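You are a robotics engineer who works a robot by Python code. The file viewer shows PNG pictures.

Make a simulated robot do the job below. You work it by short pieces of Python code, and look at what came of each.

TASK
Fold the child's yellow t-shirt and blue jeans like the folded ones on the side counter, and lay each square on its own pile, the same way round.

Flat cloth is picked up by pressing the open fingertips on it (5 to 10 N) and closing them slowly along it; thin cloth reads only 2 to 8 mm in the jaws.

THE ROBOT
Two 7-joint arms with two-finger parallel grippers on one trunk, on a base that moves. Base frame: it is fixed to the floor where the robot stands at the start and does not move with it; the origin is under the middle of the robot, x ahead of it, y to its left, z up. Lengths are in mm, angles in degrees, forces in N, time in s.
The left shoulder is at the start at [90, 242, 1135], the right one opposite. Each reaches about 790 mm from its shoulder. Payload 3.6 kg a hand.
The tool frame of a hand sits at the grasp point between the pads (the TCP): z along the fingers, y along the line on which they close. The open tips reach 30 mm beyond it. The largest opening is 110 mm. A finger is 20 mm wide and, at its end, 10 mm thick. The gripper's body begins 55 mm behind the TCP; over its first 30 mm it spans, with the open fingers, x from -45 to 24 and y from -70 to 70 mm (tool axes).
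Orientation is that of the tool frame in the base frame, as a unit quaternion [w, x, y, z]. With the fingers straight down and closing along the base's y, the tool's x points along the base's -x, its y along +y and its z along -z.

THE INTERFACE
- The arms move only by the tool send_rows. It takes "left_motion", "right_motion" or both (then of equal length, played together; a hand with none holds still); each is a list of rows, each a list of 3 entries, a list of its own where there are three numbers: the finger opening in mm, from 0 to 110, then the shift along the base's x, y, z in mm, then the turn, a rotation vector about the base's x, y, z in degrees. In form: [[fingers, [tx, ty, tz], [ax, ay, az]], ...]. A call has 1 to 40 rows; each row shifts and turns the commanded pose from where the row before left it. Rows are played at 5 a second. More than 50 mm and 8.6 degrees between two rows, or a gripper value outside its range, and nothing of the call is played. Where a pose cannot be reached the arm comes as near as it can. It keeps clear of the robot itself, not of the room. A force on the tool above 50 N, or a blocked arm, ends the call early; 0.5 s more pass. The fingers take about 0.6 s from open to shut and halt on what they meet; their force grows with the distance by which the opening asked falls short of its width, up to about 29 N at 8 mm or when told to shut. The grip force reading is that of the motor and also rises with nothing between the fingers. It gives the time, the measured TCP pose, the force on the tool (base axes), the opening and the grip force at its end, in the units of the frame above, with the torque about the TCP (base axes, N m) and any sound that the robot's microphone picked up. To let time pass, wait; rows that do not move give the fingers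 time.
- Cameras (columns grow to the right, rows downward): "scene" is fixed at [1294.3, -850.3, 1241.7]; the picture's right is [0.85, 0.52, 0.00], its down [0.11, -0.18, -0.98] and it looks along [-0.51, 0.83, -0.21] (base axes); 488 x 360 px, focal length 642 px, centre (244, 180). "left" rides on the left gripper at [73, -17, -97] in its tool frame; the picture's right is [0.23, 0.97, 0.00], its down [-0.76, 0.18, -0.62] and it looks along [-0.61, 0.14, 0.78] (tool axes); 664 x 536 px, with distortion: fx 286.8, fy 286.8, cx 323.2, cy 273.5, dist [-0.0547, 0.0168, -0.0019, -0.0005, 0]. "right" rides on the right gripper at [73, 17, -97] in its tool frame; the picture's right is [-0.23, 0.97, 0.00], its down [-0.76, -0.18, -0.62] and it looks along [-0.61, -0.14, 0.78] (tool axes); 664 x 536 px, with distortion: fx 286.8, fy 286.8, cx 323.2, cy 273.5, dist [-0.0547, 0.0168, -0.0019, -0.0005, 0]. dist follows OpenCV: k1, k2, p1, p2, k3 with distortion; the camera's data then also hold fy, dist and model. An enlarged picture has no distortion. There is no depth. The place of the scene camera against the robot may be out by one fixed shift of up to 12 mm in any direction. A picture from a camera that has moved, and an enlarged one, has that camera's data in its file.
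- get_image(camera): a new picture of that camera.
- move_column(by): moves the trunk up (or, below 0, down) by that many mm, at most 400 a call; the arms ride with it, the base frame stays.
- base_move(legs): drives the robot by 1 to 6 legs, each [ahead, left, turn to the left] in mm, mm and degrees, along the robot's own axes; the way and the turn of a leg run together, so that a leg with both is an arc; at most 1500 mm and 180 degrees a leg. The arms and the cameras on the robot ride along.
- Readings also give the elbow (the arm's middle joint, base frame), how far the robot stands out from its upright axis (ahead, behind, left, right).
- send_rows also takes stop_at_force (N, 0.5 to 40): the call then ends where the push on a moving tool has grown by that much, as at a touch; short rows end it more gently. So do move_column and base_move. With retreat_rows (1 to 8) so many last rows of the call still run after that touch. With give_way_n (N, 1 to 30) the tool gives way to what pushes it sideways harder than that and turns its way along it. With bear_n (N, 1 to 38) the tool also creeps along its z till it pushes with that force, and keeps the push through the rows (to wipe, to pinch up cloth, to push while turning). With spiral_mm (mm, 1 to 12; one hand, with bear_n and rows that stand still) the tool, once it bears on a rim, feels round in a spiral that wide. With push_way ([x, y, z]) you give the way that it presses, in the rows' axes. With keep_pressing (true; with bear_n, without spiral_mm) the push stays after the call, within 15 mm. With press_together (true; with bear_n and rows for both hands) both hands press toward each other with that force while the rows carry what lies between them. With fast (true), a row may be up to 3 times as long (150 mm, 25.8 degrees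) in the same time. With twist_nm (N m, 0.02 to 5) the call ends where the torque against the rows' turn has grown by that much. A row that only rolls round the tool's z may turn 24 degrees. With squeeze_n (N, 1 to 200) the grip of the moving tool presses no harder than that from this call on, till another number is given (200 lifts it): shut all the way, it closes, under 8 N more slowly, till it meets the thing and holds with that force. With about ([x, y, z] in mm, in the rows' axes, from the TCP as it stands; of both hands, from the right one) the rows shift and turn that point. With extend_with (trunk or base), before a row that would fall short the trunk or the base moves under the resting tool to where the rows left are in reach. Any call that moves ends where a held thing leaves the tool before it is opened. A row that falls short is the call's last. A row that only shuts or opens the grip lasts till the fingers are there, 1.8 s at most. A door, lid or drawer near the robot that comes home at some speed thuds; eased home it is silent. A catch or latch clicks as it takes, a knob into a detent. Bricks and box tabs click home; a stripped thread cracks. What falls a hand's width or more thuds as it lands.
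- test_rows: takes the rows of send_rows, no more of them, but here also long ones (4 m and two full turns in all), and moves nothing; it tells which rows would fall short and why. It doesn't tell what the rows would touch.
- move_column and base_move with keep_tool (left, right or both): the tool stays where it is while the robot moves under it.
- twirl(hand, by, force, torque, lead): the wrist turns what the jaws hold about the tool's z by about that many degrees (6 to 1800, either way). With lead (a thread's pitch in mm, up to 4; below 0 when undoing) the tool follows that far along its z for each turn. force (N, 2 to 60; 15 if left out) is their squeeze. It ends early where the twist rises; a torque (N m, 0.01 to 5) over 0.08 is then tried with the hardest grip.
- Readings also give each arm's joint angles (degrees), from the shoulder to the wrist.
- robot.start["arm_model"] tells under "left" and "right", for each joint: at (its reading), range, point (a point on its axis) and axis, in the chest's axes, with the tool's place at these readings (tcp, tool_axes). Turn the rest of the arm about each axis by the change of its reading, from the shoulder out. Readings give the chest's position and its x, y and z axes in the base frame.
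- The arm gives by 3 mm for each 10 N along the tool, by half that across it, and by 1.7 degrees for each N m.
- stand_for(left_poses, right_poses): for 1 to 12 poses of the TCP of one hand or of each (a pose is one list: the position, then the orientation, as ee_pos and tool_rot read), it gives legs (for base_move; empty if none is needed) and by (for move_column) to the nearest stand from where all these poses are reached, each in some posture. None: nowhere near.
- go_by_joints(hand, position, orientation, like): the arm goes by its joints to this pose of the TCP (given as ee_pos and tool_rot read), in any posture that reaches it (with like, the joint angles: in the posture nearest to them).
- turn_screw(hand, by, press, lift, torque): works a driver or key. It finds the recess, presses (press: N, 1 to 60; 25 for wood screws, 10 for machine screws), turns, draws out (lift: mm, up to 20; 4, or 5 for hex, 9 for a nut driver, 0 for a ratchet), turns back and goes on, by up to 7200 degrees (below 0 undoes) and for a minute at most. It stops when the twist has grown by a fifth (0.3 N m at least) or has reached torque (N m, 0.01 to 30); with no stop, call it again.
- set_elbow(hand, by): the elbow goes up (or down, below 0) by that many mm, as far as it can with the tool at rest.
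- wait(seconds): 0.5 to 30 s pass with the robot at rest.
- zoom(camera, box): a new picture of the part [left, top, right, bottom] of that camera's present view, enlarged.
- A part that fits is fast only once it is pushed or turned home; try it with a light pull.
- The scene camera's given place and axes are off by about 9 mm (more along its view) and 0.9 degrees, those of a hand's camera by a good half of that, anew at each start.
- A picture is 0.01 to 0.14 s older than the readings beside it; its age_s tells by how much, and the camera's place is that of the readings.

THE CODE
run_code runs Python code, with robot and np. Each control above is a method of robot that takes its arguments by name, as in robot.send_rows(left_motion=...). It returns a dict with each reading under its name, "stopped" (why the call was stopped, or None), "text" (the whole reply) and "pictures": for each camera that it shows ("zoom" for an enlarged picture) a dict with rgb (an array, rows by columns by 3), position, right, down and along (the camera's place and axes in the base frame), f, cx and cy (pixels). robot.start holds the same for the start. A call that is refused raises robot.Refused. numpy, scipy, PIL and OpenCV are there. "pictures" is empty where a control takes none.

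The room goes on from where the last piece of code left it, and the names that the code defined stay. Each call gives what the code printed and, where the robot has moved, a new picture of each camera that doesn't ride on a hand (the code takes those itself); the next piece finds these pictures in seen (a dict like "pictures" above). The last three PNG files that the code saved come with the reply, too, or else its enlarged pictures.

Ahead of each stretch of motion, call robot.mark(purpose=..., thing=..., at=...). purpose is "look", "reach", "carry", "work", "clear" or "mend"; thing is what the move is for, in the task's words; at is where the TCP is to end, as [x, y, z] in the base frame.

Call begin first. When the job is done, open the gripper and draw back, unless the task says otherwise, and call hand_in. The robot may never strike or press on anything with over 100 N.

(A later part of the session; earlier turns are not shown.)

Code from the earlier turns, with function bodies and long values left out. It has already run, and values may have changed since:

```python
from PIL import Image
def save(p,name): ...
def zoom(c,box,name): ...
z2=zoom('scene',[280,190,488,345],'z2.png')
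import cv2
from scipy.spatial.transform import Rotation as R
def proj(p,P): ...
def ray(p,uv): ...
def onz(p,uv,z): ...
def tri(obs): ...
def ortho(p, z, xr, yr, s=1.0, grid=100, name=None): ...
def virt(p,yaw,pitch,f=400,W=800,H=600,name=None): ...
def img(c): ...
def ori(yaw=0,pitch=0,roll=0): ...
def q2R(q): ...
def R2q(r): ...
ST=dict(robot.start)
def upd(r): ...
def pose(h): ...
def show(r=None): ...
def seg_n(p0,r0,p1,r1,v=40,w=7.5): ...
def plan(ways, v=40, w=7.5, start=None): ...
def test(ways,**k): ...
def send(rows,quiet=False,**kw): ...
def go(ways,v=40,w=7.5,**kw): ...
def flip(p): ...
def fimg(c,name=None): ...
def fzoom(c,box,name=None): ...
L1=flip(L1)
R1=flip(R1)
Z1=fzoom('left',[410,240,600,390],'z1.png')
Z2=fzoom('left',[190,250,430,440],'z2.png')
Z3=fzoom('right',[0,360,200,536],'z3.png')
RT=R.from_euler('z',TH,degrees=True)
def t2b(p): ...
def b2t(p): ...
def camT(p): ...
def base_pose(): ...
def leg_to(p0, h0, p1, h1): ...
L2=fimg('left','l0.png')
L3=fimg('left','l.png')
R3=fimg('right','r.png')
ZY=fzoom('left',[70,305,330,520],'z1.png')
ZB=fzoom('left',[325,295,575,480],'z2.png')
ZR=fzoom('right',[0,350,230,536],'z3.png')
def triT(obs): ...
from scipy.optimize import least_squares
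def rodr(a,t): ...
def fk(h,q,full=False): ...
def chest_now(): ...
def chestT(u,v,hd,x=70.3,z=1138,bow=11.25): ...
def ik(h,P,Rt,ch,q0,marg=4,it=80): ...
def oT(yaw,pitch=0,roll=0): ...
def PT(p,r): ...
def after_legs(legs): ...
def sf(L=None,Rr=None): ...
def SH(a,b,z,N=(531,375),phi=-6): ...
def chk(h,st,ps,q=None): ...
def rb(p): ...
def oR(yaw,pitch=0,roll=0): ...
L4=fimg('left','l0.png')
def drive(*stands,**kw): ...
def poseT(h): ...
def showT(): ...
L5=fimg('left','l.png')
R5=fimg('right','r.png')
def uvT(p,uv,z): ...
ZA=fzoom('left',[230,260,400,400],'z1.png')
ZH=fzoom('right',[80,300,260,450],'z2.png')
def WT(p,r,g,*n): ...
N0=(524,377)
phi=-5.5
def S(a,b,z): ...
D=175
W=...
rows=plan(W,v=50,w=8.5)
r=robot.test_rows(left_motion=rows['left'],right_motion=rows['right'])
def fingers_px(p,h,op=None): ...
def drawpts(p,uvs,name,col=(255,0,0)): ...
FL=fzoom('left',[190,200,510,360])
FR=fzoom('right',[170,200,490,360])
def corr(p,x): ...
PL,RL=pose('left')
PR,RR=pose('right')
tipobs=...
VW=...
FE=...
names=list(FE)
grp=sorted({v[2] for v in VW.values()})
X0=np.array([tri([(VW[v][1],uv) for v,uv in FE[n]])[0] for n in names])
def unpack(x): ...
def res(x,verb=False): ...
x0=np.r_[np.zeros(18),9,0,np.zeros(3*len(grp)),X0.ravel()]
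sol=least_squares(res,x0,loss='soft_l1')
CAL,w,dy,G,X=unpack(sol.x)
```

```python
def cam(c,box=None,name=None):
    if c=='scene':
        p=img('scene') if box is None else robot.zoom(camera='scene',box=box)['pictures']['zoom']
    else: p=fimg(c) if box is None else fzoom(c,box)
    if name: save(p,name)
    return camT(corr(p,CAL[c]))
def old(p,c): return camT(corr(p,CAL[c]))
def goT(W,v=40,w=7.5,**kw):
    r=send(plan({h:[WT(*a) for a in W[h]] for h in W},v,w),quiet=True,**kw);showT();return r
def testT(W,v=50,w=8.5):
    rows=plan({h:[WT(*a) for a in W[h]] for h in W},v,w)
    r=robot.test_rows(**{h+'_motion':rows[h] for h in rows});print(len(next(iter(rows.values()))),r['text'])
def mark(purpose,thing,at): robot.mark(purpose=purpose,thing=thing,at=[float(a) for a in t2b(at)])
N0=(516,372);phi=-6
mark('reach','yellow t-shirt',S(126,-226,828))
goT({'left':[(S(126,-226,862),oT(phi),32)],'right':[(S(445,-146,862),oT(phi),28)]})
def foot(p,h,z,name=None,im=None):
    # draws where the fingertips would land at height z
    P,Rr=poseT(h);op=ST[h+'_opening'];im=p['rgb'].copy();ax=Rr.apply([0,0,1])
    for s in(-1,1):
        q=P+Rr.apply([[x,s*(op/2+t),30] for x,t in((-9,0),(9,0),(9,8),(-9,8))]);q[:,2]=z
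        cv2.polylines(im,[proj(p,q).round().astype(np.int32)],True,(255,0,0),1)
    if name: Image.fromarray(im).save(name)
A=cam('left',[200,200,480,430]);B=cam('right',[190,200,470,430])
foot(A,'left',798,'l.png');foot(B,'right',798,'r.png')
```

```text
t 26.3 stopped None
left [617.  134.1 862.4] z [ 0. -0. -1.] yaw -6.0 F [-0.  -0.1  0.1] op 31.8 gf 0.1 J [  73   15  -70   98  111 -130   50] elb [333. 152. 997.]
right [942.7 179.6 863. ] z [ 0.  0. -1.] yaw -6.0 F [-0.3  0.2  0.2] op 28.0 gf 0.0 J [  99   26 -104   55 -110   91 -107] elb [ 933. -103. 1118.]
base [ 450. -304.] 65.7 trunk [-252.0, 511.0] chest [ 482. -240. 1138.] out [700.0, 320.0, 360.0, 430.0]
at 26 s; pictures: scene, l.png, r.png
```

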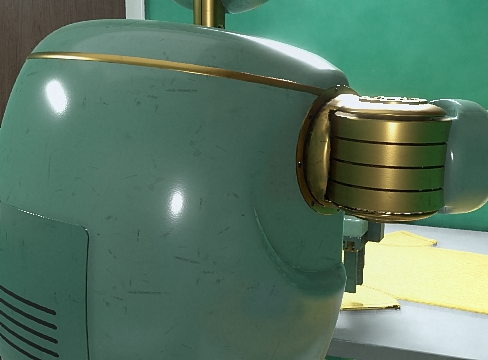

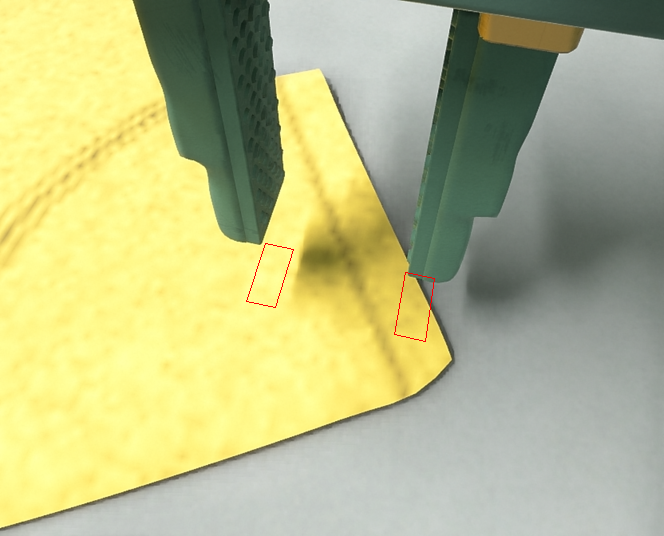

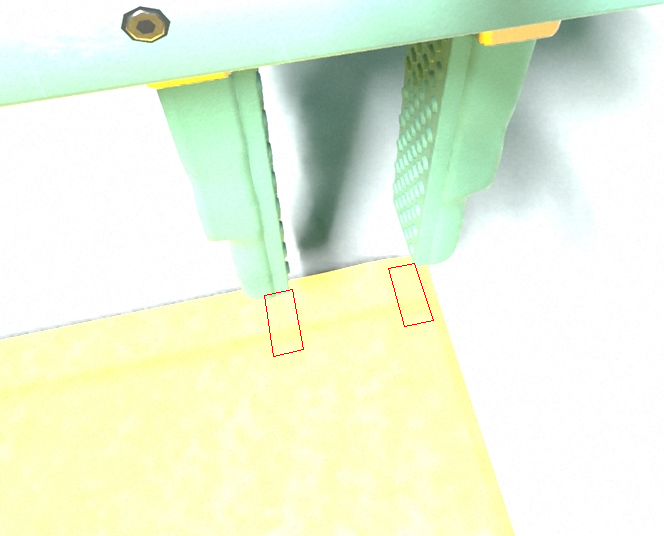

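```python
goT({'left':[(S(126,-226,834),oT(phi),32)],'right':[(S(442,-148,834),oT(phi),28)]})
Z=[0,0,0]
def pinch(ops,n=7,pre=3,steps=7,shift=None):
    rows={}
    for h,o in ops.items():
        sh=[0,0,0] if not shift or h not in shift else [float(a) for a in RT.apply(shift[h])/steps]
        rows[h]=[[o,Z,Z]]*pre+[[float(o*(1-(k+1)/steps)),sh,Z] for k in range(steps)]+[[0,Z,Z]]*2
    r=send(rows,quiet=True,bear_n=n);showT();return r
mark('work','yellow t-shirt',S(126,-226,824))
pinch({'left':32,'right':28})
A=cam('left',[200,200,480,430],'l.png');B=cam('right',[190,200,470,430],'r.png')
```

```text
t 27.0 stopped None
left [617.6 134.5 834.5] z [ 0.  0. -1.] yaw -6.1 F [0.  0.  0.3] op 31.8 gf 0.1 J [  69   15  -70   96  105 -128   46] elb [332. 142. 979.]
right [939.9 178.9 833.6] z [ 0.  0. -1.] yaw -6.0 F [-0.2 -0.3 -0.5] op 28.0 gf 0.1 J [  96   25 -104   54 -110   88 -106] elb [ 929. -101. 1101.]
base [ 450. -304.] 65.7 trunk [-252.0, 511.0] chest [ 482. -240. 1138.] out [700.0, 320.0, 360.0, 420.0]
t 31.1 stopped None
left [617.4 133.5 832. ] z [ 0.  0. -1.] yaw -5.8 F [1.6 0.4 5.4] op 2.1 gf 28.8 J [  69   15  -70   96  104 -127   46] elb [332. 141. 977.]
right [939.6 179.3 828.8] z [ 0. -0. -1.] yaw -6.1 F [-0.3 -2.1  7.6] op 2.4 gf 28.9 J [  95   25 -104   52 -110   88 -106] elb [ 925.  -98. 1097.]
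base [ 450. -304.] 65.7 trunk [-252.0, 511.0] chest [ 481. -241. 1138.] out [700.0, 320.0, 360.0, 420.0]
at 31 s; pictures: scene, l.png, r.png
```

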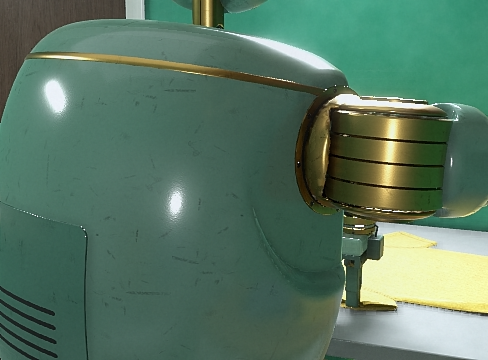

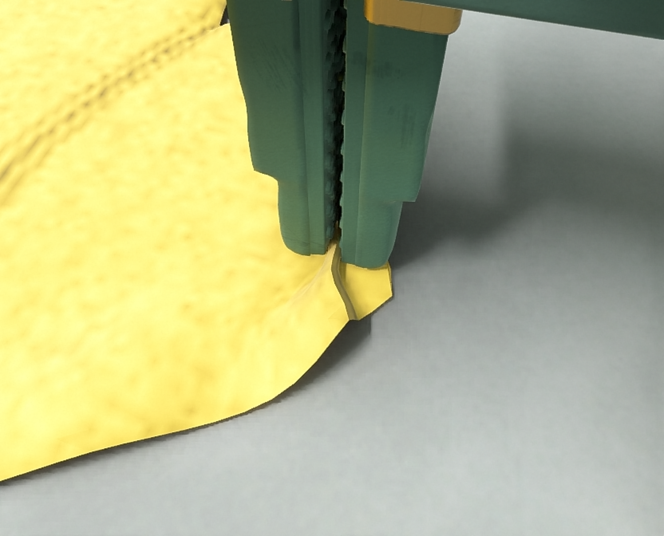

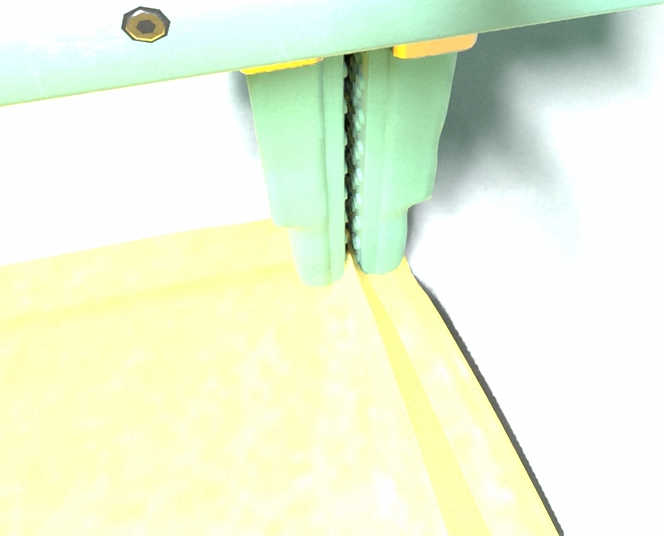

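```python
mark('work','yellow t-shirt',S(126,-226-D,858))
goT({'left':[(S(126,-226-15,850),None,0),(S(126,-226-D,858),None,0)],'right':[(S(442,-148-15,847),None,0),(S(442,-148-D,855),None,0)]},v=20)
A=cam('left',None,'l.png');B=cam('right',None,'r.png')
o=ortho(A,799,(450,1050),(-100,520),s=1.3,grid=50,name='o1.png')
```

```text
t 33.9 stopped None
left [599.3 -39.9 855.2] z [-0. -0. -1.] yaw -5.8 F [0.3 0.3 0.2] op 2.1 gf 29.1 J [  75    7  -87  120  112 -128   84] elb [377. 138. 997.]
right [921.7   3.6 851.2] z [-0. -0. -1.] yaw -6.1 F [-0.4  0.1  0. ] op 2.1 gf 29.2 J [ 102   59 -108  108 -121   87  -83] elb [1016. -257. 1127.]
base [ 450. -304.] 65.7 trunk [-252.0, 511.0] chest [ 482. -240. 1138.] out [540.0, 320.0, 310.0, 560.0]
at 34 s; pictures: scene, l.png, r.png, o1.png
```

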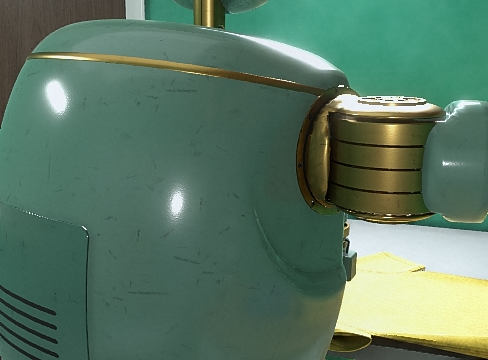

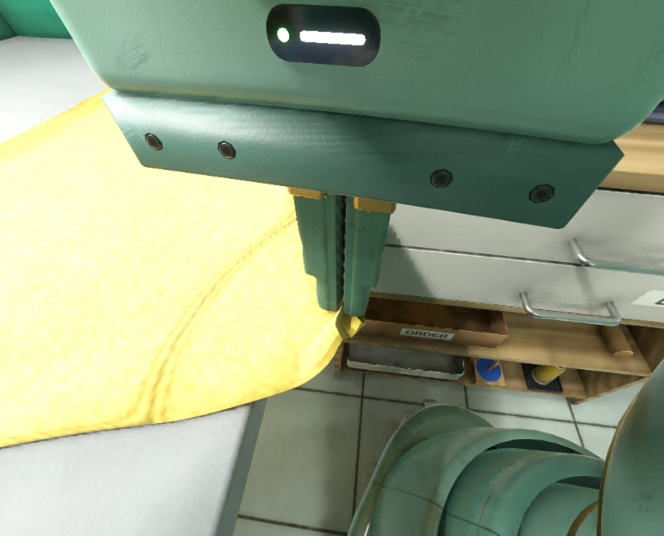

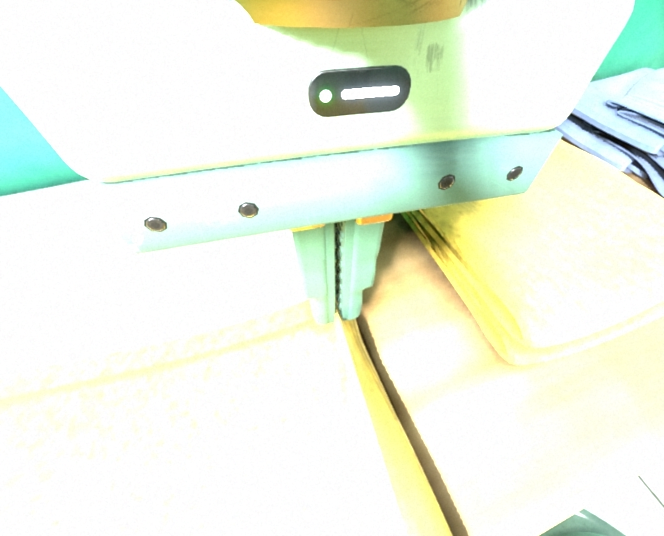

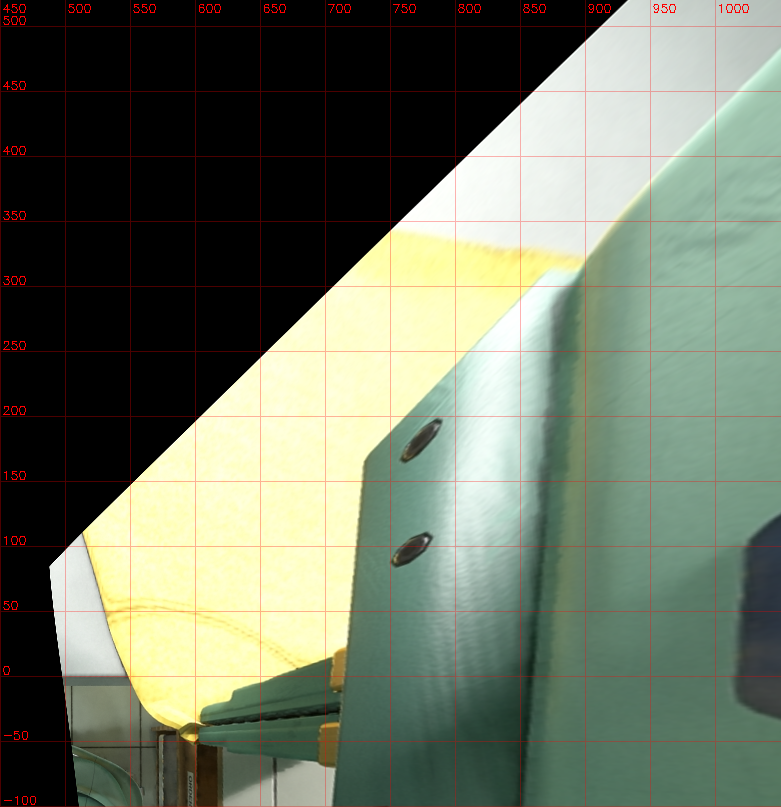

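```python
SS=cam('scene',[330,230,488,360],'z1.png')
o=ortho(SS,799,(550,950),(-50,520),s=1.5,grid=50,name='o1.png')
N0=(499,194);phi=-6.3
def toS(p):
    c,s=np.cos(np.radians(phi)),np.sin(np.radians(phi));d=np.asarray(p)[...,:2]-N0
    return np.stack([d[...,0]*c+d[...,1]*s,-d[...,0]*s+d[...,1]*c],-1).round(1)
print(toS(poseT('left')[0]),toS(poseT('right')[0]))
print('seam',toS(onz(A,(141,424),803)),'far edge',toS(onz(A,[(0,143),(100,92)],799)))
ZT={'left':802,'right':799}
def tipway(tip,r,g=0): # tip centre -> TCP (table frame)
    return (np.array(tip)-30*(RT.inv()*r).apply([0,0,1]),r,g)
def arc(h,a,b0,b1,h0,h1,H,roll,n=8,yaw=None):
    out=[]
    for k in range(1,n+1):
        t=k/n;th=np.pi*t
        b=b0+(b1-b0)*(1-np.cos(th))/2;z=ZT[h]+h0+(h1-h0)*t+(H-(h0+h1)/2)*np.sin(th)
        out.append(tipway(S(a,b,z),oT(phi if yaw is None else yaw,0,roll*t)))
    return out
aL,bL=toS(poseT('left')[0]);aR,bR=toS(poseT('right')[0])
W={'left':arc('left',aL,bL,10,23,14,95,-30,10),'right':arc('right',aR,bR,-62,22,14,40,-35,10)}
testT(W)
```

```text
[ 125.3 -221.4] [ 441.  -142.9]
seam [  47.2 -141.8] far edge [[234.5 176.9]
 [368.3 170.2]]
10 every row is in reach
at 34 s; pictures: scene, z1.png, o1.png
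```

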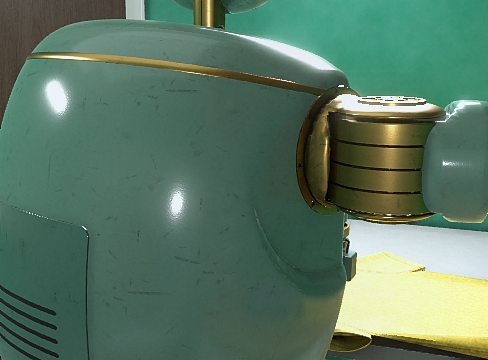

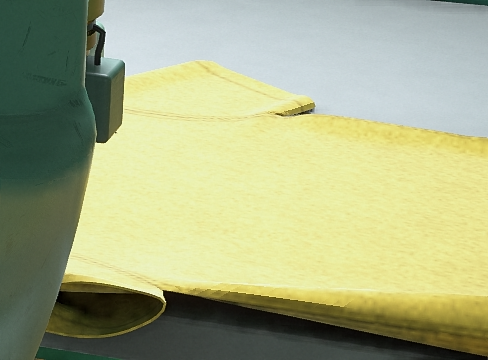

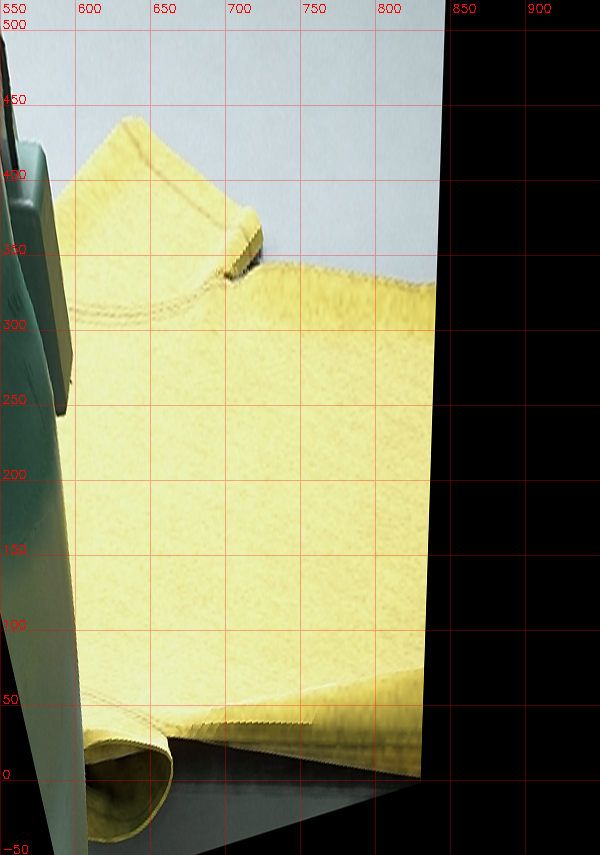

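```python
W={'left':arc('left',aL,bL,10,23,14,95,-30,14),'right':arc('right',aR,bR,-62,22,14,40,-35,14)}
mark('work','yellow t-shirt',W['left'][-1][0])
goT(W)
A=cam('left',None,'l.png');B=cam('right',None,'r.png');SS=cam('scene',[330,230,488,360],'z1.png')
```

```text
t 37.5 stopped None
left [626.8 204.9 841.9] z [-0.05 -0.5  -0.87] yaw -6.3 F [-0.1  1.   0.1] op 2.1 gf 28.8 J [  77    3  -61   47  132 -138   22] elb [ 395.  139. 1017.]
right [932.3 101.9 837.8] z [-0.06 -0.57 -0.82] yaw -6.2 F [-0.2  0.4  0. ] op 2.1 gf 28.5 J [  96   10 -127   28 -107  129 -141] elb [ 865.  -55. 1087.]
base [ 450. -304.] 65.7 trunk [-252.0, 511.0] chest [ 482. -240. 1138.] out [730.0, 320.0, 310.0, 340.0]
at 38 s; pictures: scene, l.png, r.png, z1.png
```

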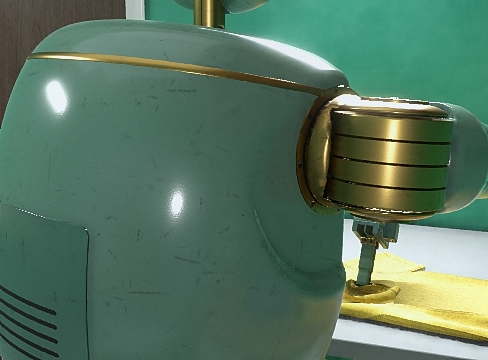

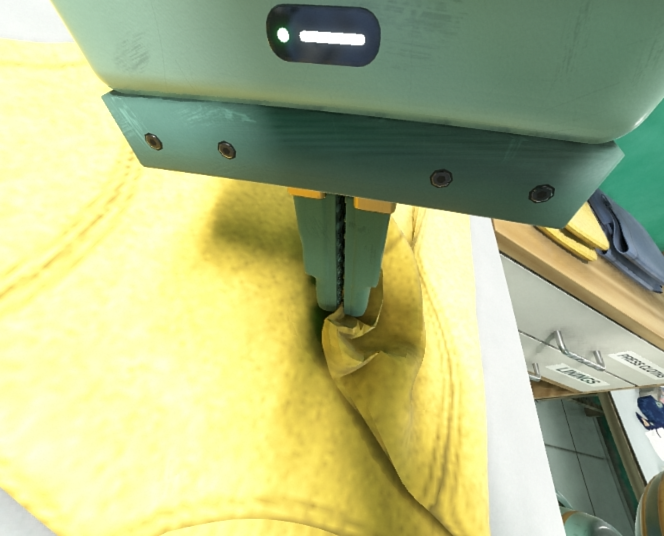

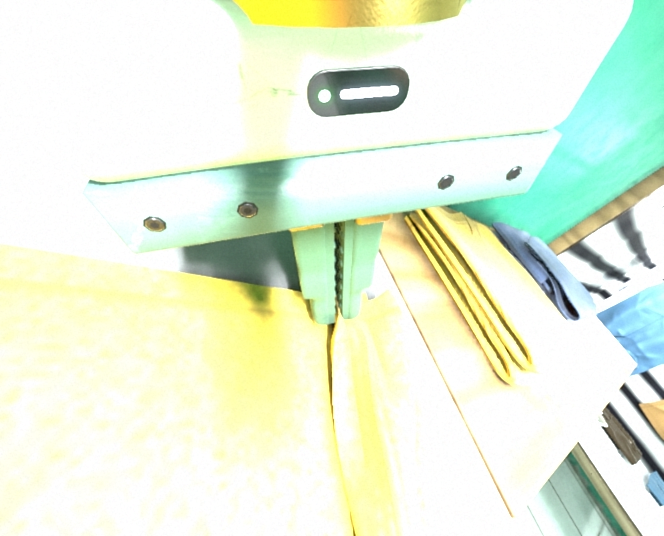

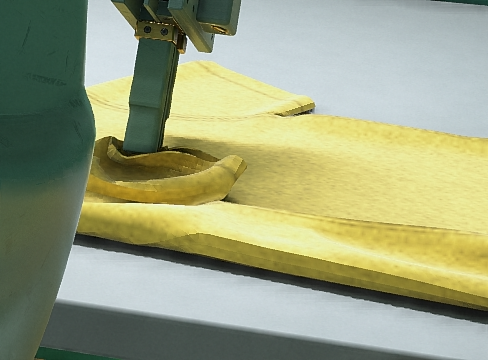

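```python
def camS(p):
    q=dict(p);Rs=R.from_euler('z',-phi,degrees=True)
    q['position']=Rs.apply(p['position']-np.r_[N0,0])
    for k in('right','down','along'): q[k]=Rs.apply(p[k])
    return q
print('left fold edge',toS(onz(A,[(470,215),(485,400),(489,530)],808)))
print('scene fold shadow',toS(onz(SS,[(80,235),(280,270),(485,312)],803)))
o=ortho(camS(A),808,(-50,400),(-200,250),s=1.6,grid=50,name='o1.png')
B2=cam('right',[250,220,500,536],'r.png')
o=ortho(camS(B2),808,(250,520),(-200,100),s=2.4,grid=50,name='o2.png')
```

```text
left fold edge [[ 282.8 -103.5]
 [ 109.9 -106.1]
 [  46.4 -103.2]]
scene fold shadow [[ 118.7 -102.5]
 [ 235.5 -103. ]
 [ 345.3 -111.2]]
at 38 s; pictures: o1.png, r.png, o2.png
```

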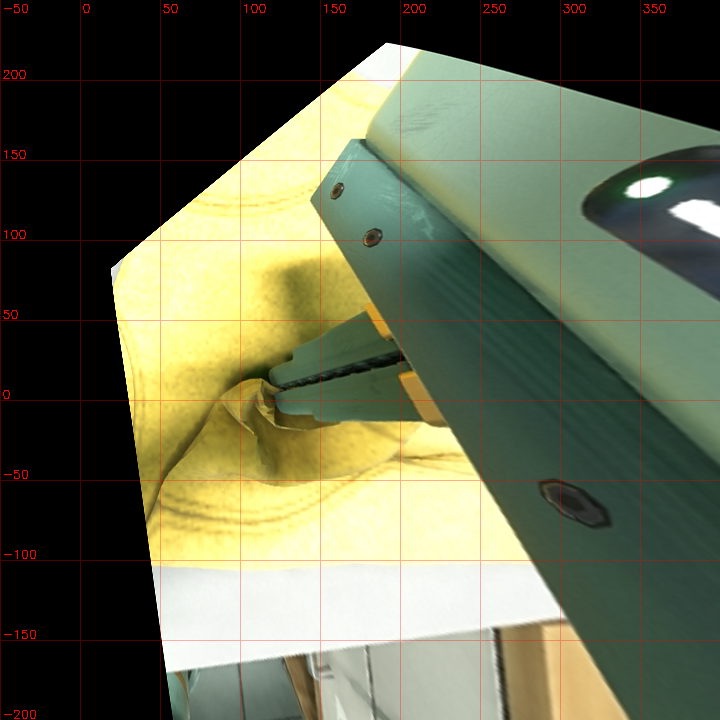

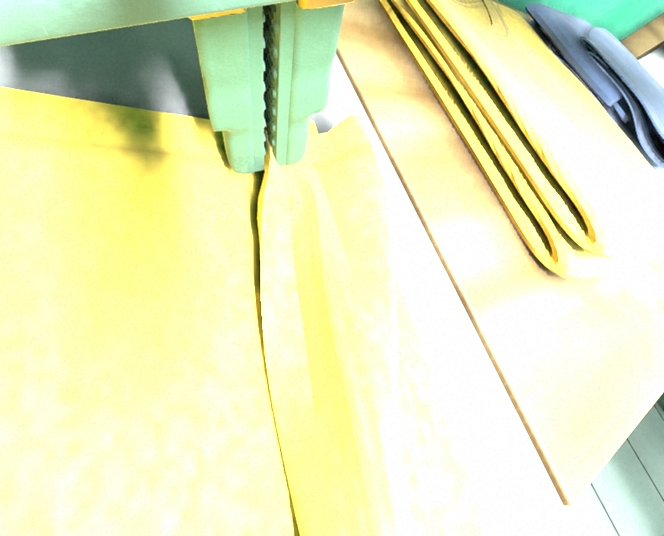

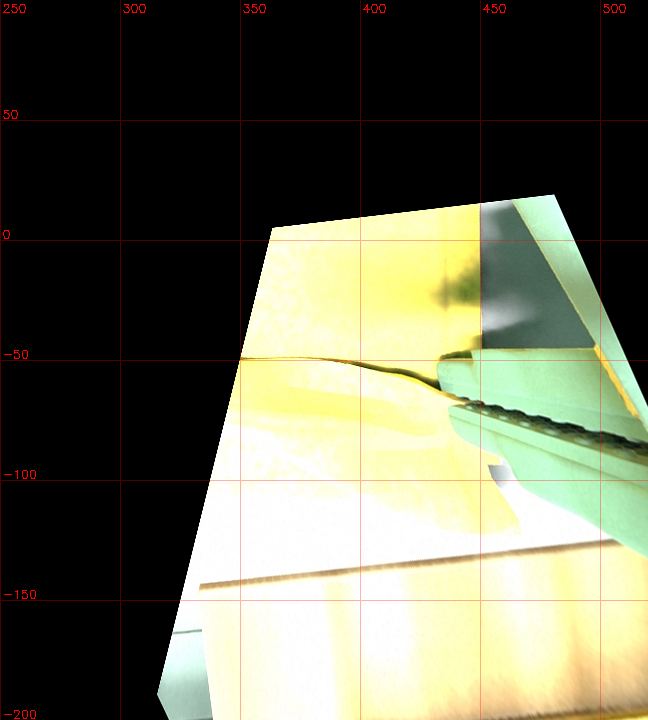

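```python
W={'left':[tipway(S(aL,30,ZT['left']+16),oT(phi,0,-30))],'right':[tipway(S(aR,-32,ZT['right']+15),oT(phi,0,-35))]}
testT(W)
mark('work','yellow t-shirt',W['left'][-1][0])
goT(W,v=12)
A=cam('left',None,'l.png');B2=cam('right',[230,220,480,536],'r.png');SS=cam('scene',[330,230,488,360],'z1.png')
print('left fold edge',toS(onz(A,[(470,215),(485,400),(489,530)],808)))
```

```text
1 right hand would fall short: row 1 (row 1: the arm is stretched; short by 23.0 mm and 0.0 degrees; the last pose is in reach with the trunk moved by -150.0 mm; with extend_with the robot looks for a place from which the rows are in reach)
t 38.5 stopped None
left [627.  211.  842.7] z [-0.05 -0.5  -0.87] yaw -6.3 F [-0.2  0.3  0. ] op 2.1 gf 29.3 J [  77    3  -60   44  131 -139   20] elb [ 401.  139. 1021.]
right [933.1 107.2 838.2] z [-0.06 -0.57 -0.82] yaw -6.1 F [-0.4  0.3 -0.3] op 2.1 gf 28.8 J [  92    4 -138   13 -101  134 -152] elb [ 835.  -44. 1065.]
base [ 450. -304.] 65.7 trunk [-252.0, 511.0] chest [ 482. -240. 1138.] out [740.0, 320.0, 310.0, 310.0]
>> ['right hand out of reach, approached as far as the arm can: row 1 (row 1: the arm is stretched; short by 4.0 mm and 0.0 degrees)']
left fold edge [[ 284.2  -99. ]
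 [ 110.1 -101.6]
 [  46.2  -98.6]]
at 39 s; pictures: scene, l.png, r.png, z1.png
```

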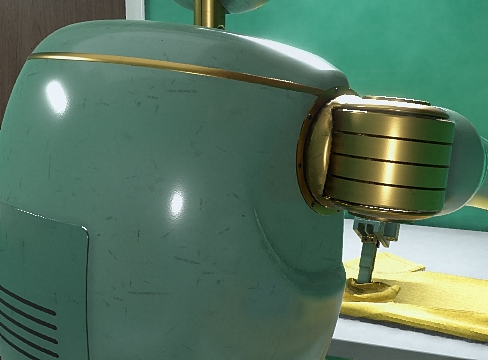

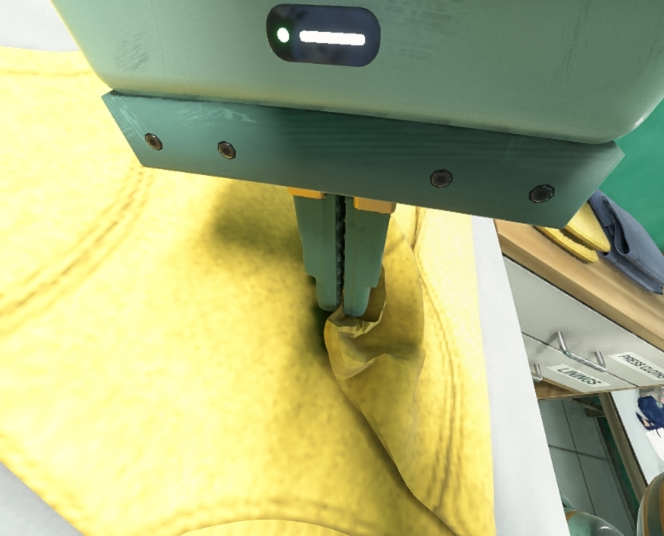

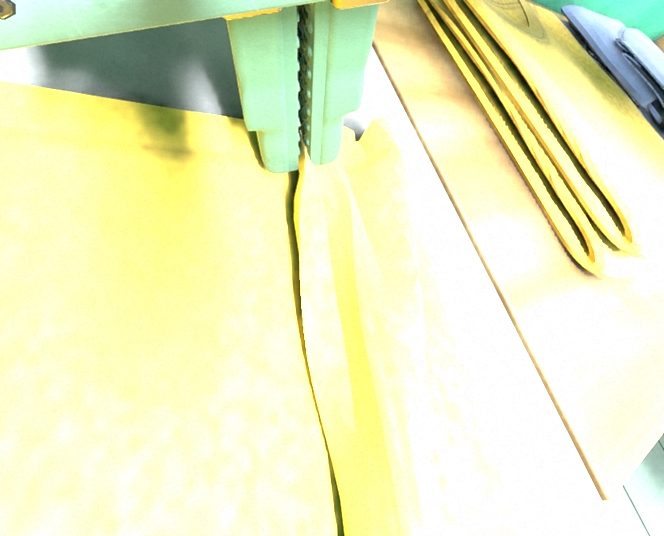

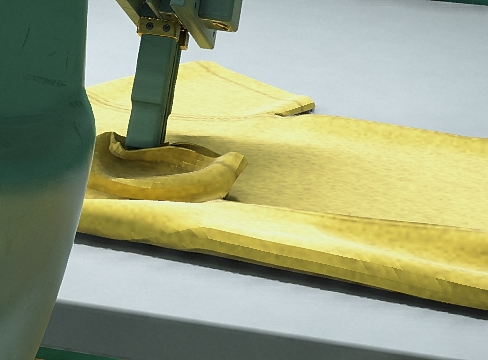

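```python
def okT(W,v=50,w=8.5):
    rows=plan({h:[WT(*a) for a in W[h]] for h in W},v,w)
    if len(next(iter(rows.values())))>40: rows=plan({h:[WT(*a[:3]) for a in W[h]] for h in W},400,90)
    r=robot.test_rows(**{h+'_motion':rows[h] for h in rows})
    ok='every row is in reach' in r['text']
    if not ok: print('TEST:',r['text'])
    return ok
def do(W,v=40,w=7.5,**kw):
    if not okT(W): raise SystemExit('not in reach')
    return goT(W,v,w,**kw)
W={'left':[tipway(S(aL,26,ZT['left']+15),oT(phi,0,-30))],'right':[tipway(S(aR,-33,ZT['right']+15),oT(phi,0,-24))]}
do(W,v=12,w=4)
A=cam('left',None,'l.png');B2=cam('right',[230,220,480,536],'r.png');SS=cam('scene',[330,230,488,360],'z1.png')
```

```text
t 39.8 stopped None
left [628.1 221.3 843.5] z [-0.05 -0.5  -0.87] yaw -6.3 F [0.  0.6 0.2] op 2.1 gf 28.7 J [  79    0  -59   38  129 -138   16] elb [ 412.  135. 1030.]
right [934.7 125.7 841.9] z [-0.04 -0.4  -0.91] yaw -6.0 F [-0.3 -0.1 -0.1] op 2.1 gf 29.1 J [  99   16 -120   39 -104  114 -126] elb [ 892.  -69. 1107.]
base [ 450. -304.] 65.7 trunk [-252.0, 511.0] chest [ 481. -240. 1139.] out [720.0, 320.0, 310.0, 380.0]
at 40 s; pictures: scene, l.png, r.png, z1.png
```

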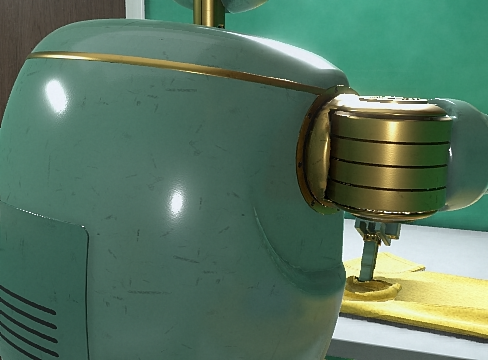

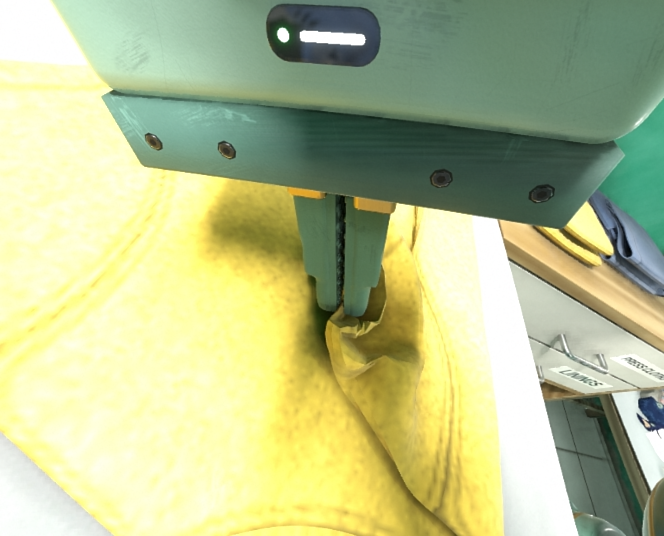

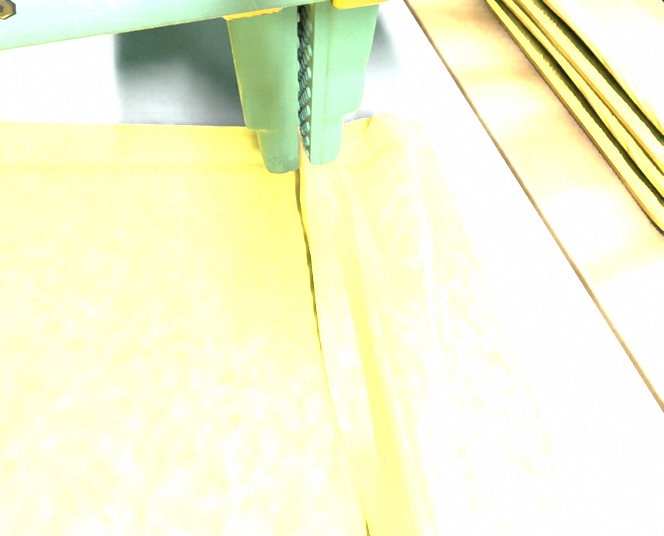

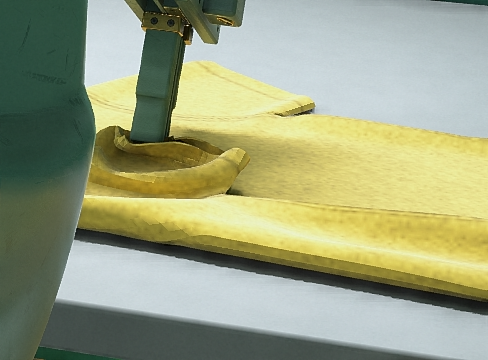

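```python
print('left fold edge',toS(onz(A,[(476,217),(494,400),(503,530)],808)))
print('scene',toS(onz(SS,[(80,226),(280,260),(485,299)],803)))
print('right edge',toS(onz(B2,[(425,125),(500,330),(560,500)],808)), 'hem',toS(onz(B2,[(0,121),(240,127)],802)))
b=B2['rgb'][...,2].astype(float);Image.fromarray(np.clip((b-170)*3,0,255).astype(np.uint8)).save('r.png')
```

```text
left fold edge [[ 289.7  -98.8]
 [ 113.2 -101.3]
 [  47.7 -100.3]]
scene [[114.9 -89.9]
 [233.1 -89.7]
 [344.  -94.8]]
right edge [[454.8 -96.1]
 [378.8 -89.1]
 [340.2 -84.9]] hem [[452.9  52.3]
 [454.2 -18.2]]
at 40 s; pictures: r.png
```

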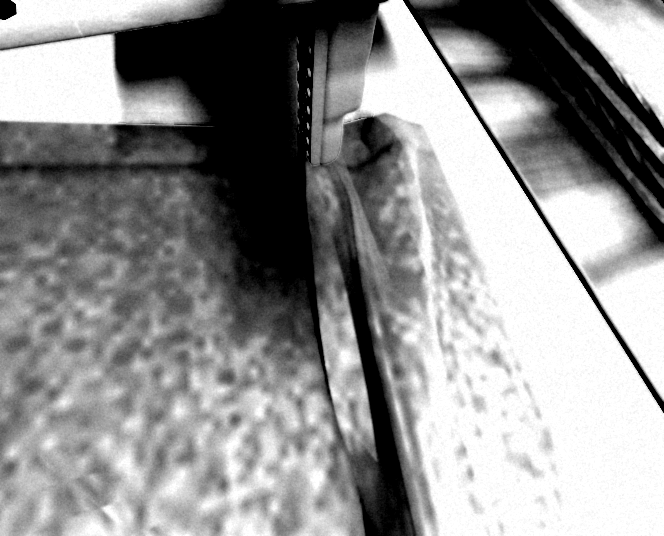

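```python
W={'left':[tipway(S(aL,38,ZT['left']+18),oT(phi,0,-24),24)+(4,),tipway(S(aL,62,ZT['left']+40),oT(phi,0,-12),32)+(4,),(S(100,80,990),oT(phi,0,0),60)],
   'right':[tipway(S(aR,-22,ZT['right']+18),oT(phi,0,-20),24)+(4,),tipway(S(aR,0,ZT['right']+40),oT(phi,0,-10),30)+(4,),(S(410,10,990),oT(phi,0,0),60)]}
mark('clear','yellow t-shirt',W['left'][-1][0])
do(W)
A=cam('left',None,'l.png');B=cam('right',None);SS=cam('scene',[330,230,488,360],'z1.png')
def blue(p,name,lo=120):
    b=p['rgb'].astype(float);Image.fromarray(np.clip((b-lo)*255/(255-lo),0,255).astype(np.uint8)).save(name)
blue(B,'r.png')
```

```text
t 43.2 stopped None
left [607.2 263.1 990. ] z [-0.01  0.   -1.  ] yaw -6.0 F [-0.1 -0.1  0.1] op 59.8 gf 0.1 J [  92   15  -65   74  128 -139   36] elb [ 343.  179. 1097.]
right [907.7 158.3 989.4] z [-0. -0. -1.] yaw -6.5 F [-0.3  0.6 -0.3] op 60.2 gf 0.0 J [ 116   31 -108   71 -106  102 -102] elb [ 947. -128. 1200.]
base [ 450. -304.] 65.7 trunk [-252.0, 511.0] chest [ 481. -240. 1138.] out [670.0, 320.0, 370.0, 450.0]
at 43 s; pictures: scene, l.png, z1.png, r.png
```

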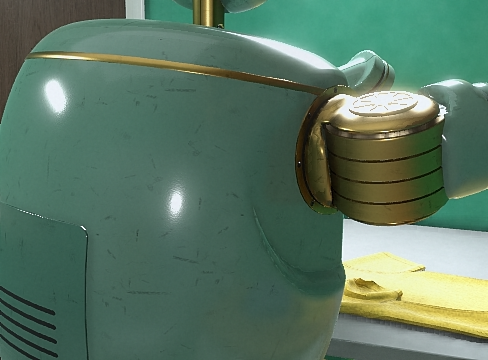

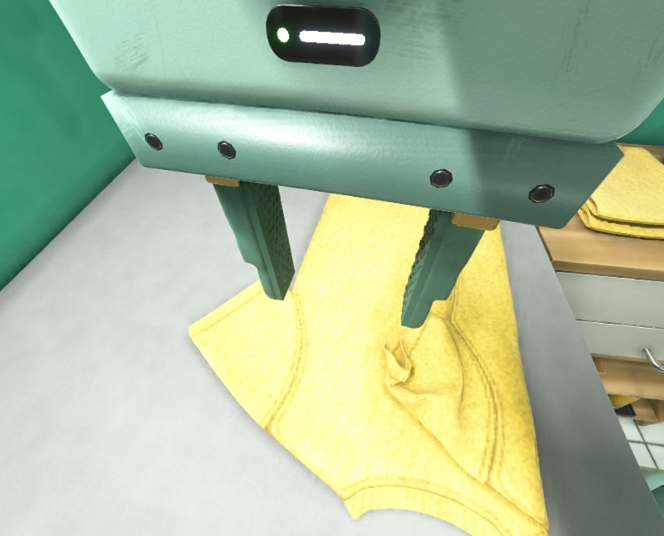

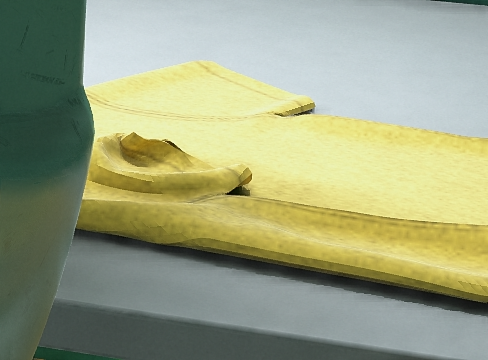

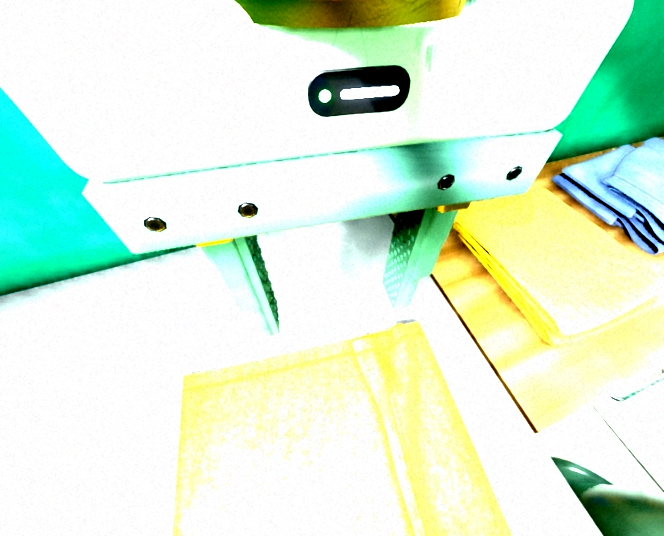

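```python
A2=cam('left',[350,280,560,500],'z1.png')
o=ortho(camS(A),802,(-50,420),(-150,320),s=1.6,grid=50,name='o1.png')
B['rgb']=np.clip((B['rgb'].astype(float)-120)*255/135,0,255).astype(np.uint8)
o=ortho(camS(B),802,(300,520),(-150,220),s=2,grid=50,name='o2.png')
```

```text
at 43 s; pictures: z1.png, o1.png, o2.png
```

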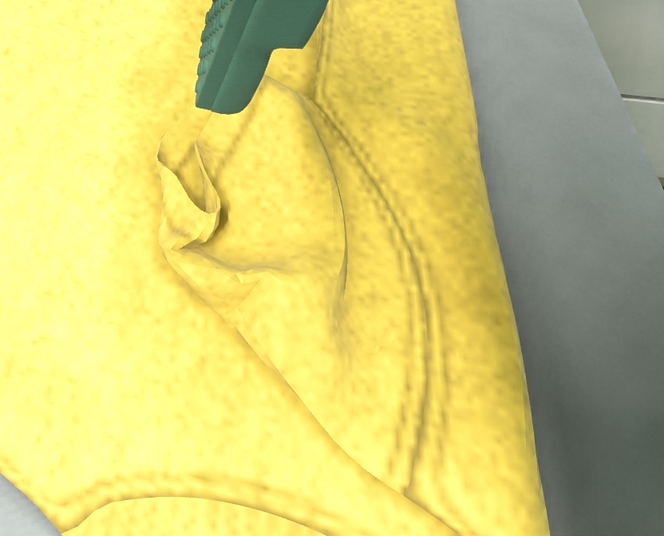

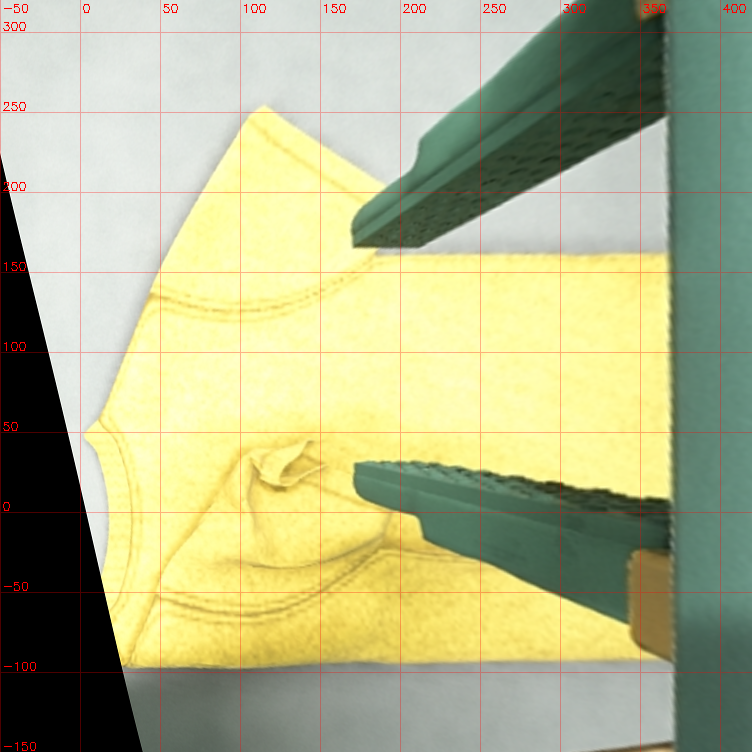

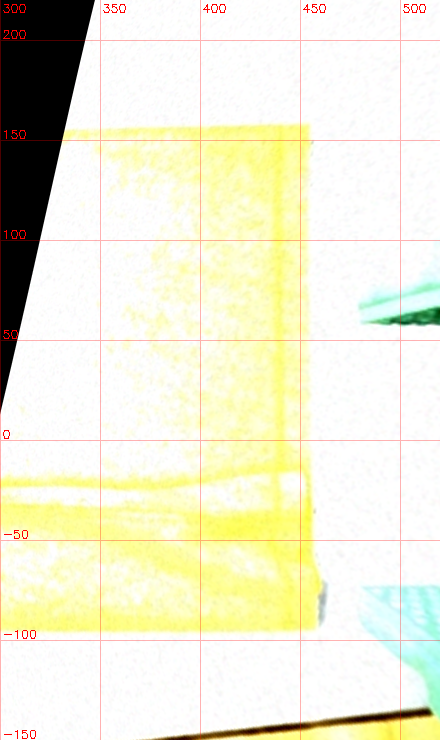

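```python
W={'left':[(S(132,-55,880),oT(phi),0),(S(134,-52,845),None,0,2),(S(140,0,840),None,0,4),(S(148,66,838),None,0,5),(S(120,95,950),None,32)]}
mark('work','yellow t-shirt sleeve',S(148,66,838))
do(W)
A=cam('left',None,'l.png');SS=cam('scene',[330,230,488,360],'z1.png')
o=ortho(camS(A),802,(-50,420),(-150,320),s=1.6,grid=50,name='o1.png')
```

```text
t 47.4 stopped None
left [628.8 275.1 950.3] z [ 0.01  0.01 -1.  ] yaw -6.7 F [ 0.2 -0.2 -0.3] op 32.2 gf 0.0 J [  86   10  -60   66  115 -137   28] elb [ 369.  167. 1066.]
right [907.9 158.3 988.9] z [-0. -0. -1.] yaw -6.5 F [-0.2  0.  -0.5] op 60.2 gf 0.1 J [ 116   31 -108   71 -106  102 -102] elb [ 947. -128. 1199.]
base [ 450. -304.] 65.7 trunk [-252.0, 511.0] chest [ 482. -240. 1138.] out [670.0, 320.0, 350.0, 450.0]
at 47 s; pictures: scene, l.png, z1.png, o1.png
```

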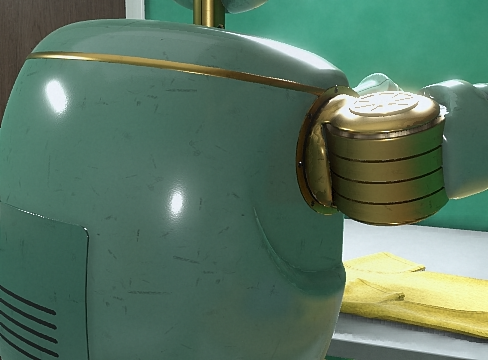

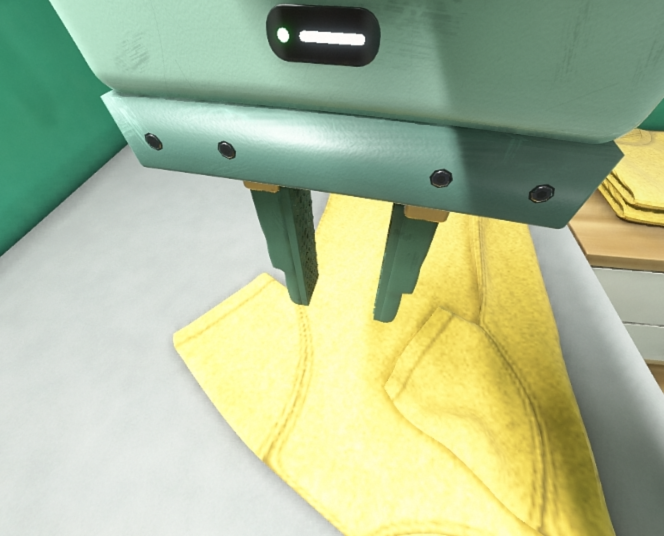

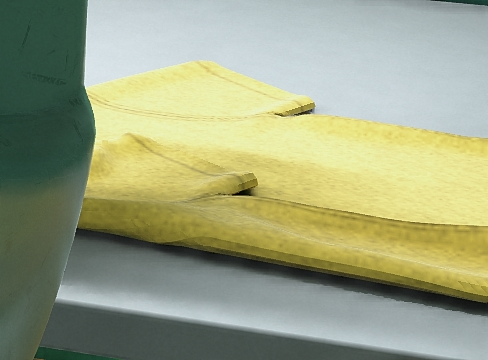

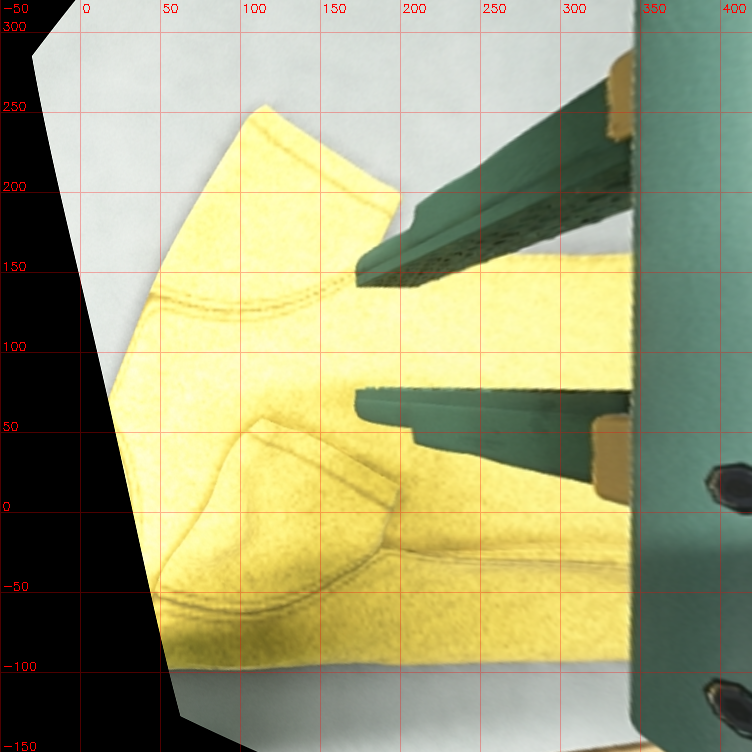

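```python
mark('reach','yellow t-shirt',S(106,228,828))
drive((455,-185,63))
A=cam('left',None,'l.png');B=cam('right',None);blue(B,'r.png')
o=ortho(camS(A),800,(0,300),(50,320),s=2.4,grid=50,name='o1.png')
```

```text
t 49.6 stopped None
left [661.6 386.5 949.6] z [ 0.01  0.01 -1.  ] yaw -9.4 F [-0.1  0.  -0.3] op 32.2 gf 0.1 J [  86   10  -60   67  115 -137   28] elb [ 397.  289. 1066.]
right [935.2 257.1 988.4] z [-0. -0. -1.] yaw -9.1 F [-0.   0.3 -0.4] op 60.2 gf 0.1 J [ 116   31 -108   71 -106  102 -102] elb [ 960.  -31. 1200.]
base [ 459. -185.] 63.1 trunk [-252.0, 511.0] chest [ 491. -120. 1138.] out [670.0, 310.0, 350.0, 450.0]
at 50 s; pictures: scene, l.png, r.png, o1.png
```

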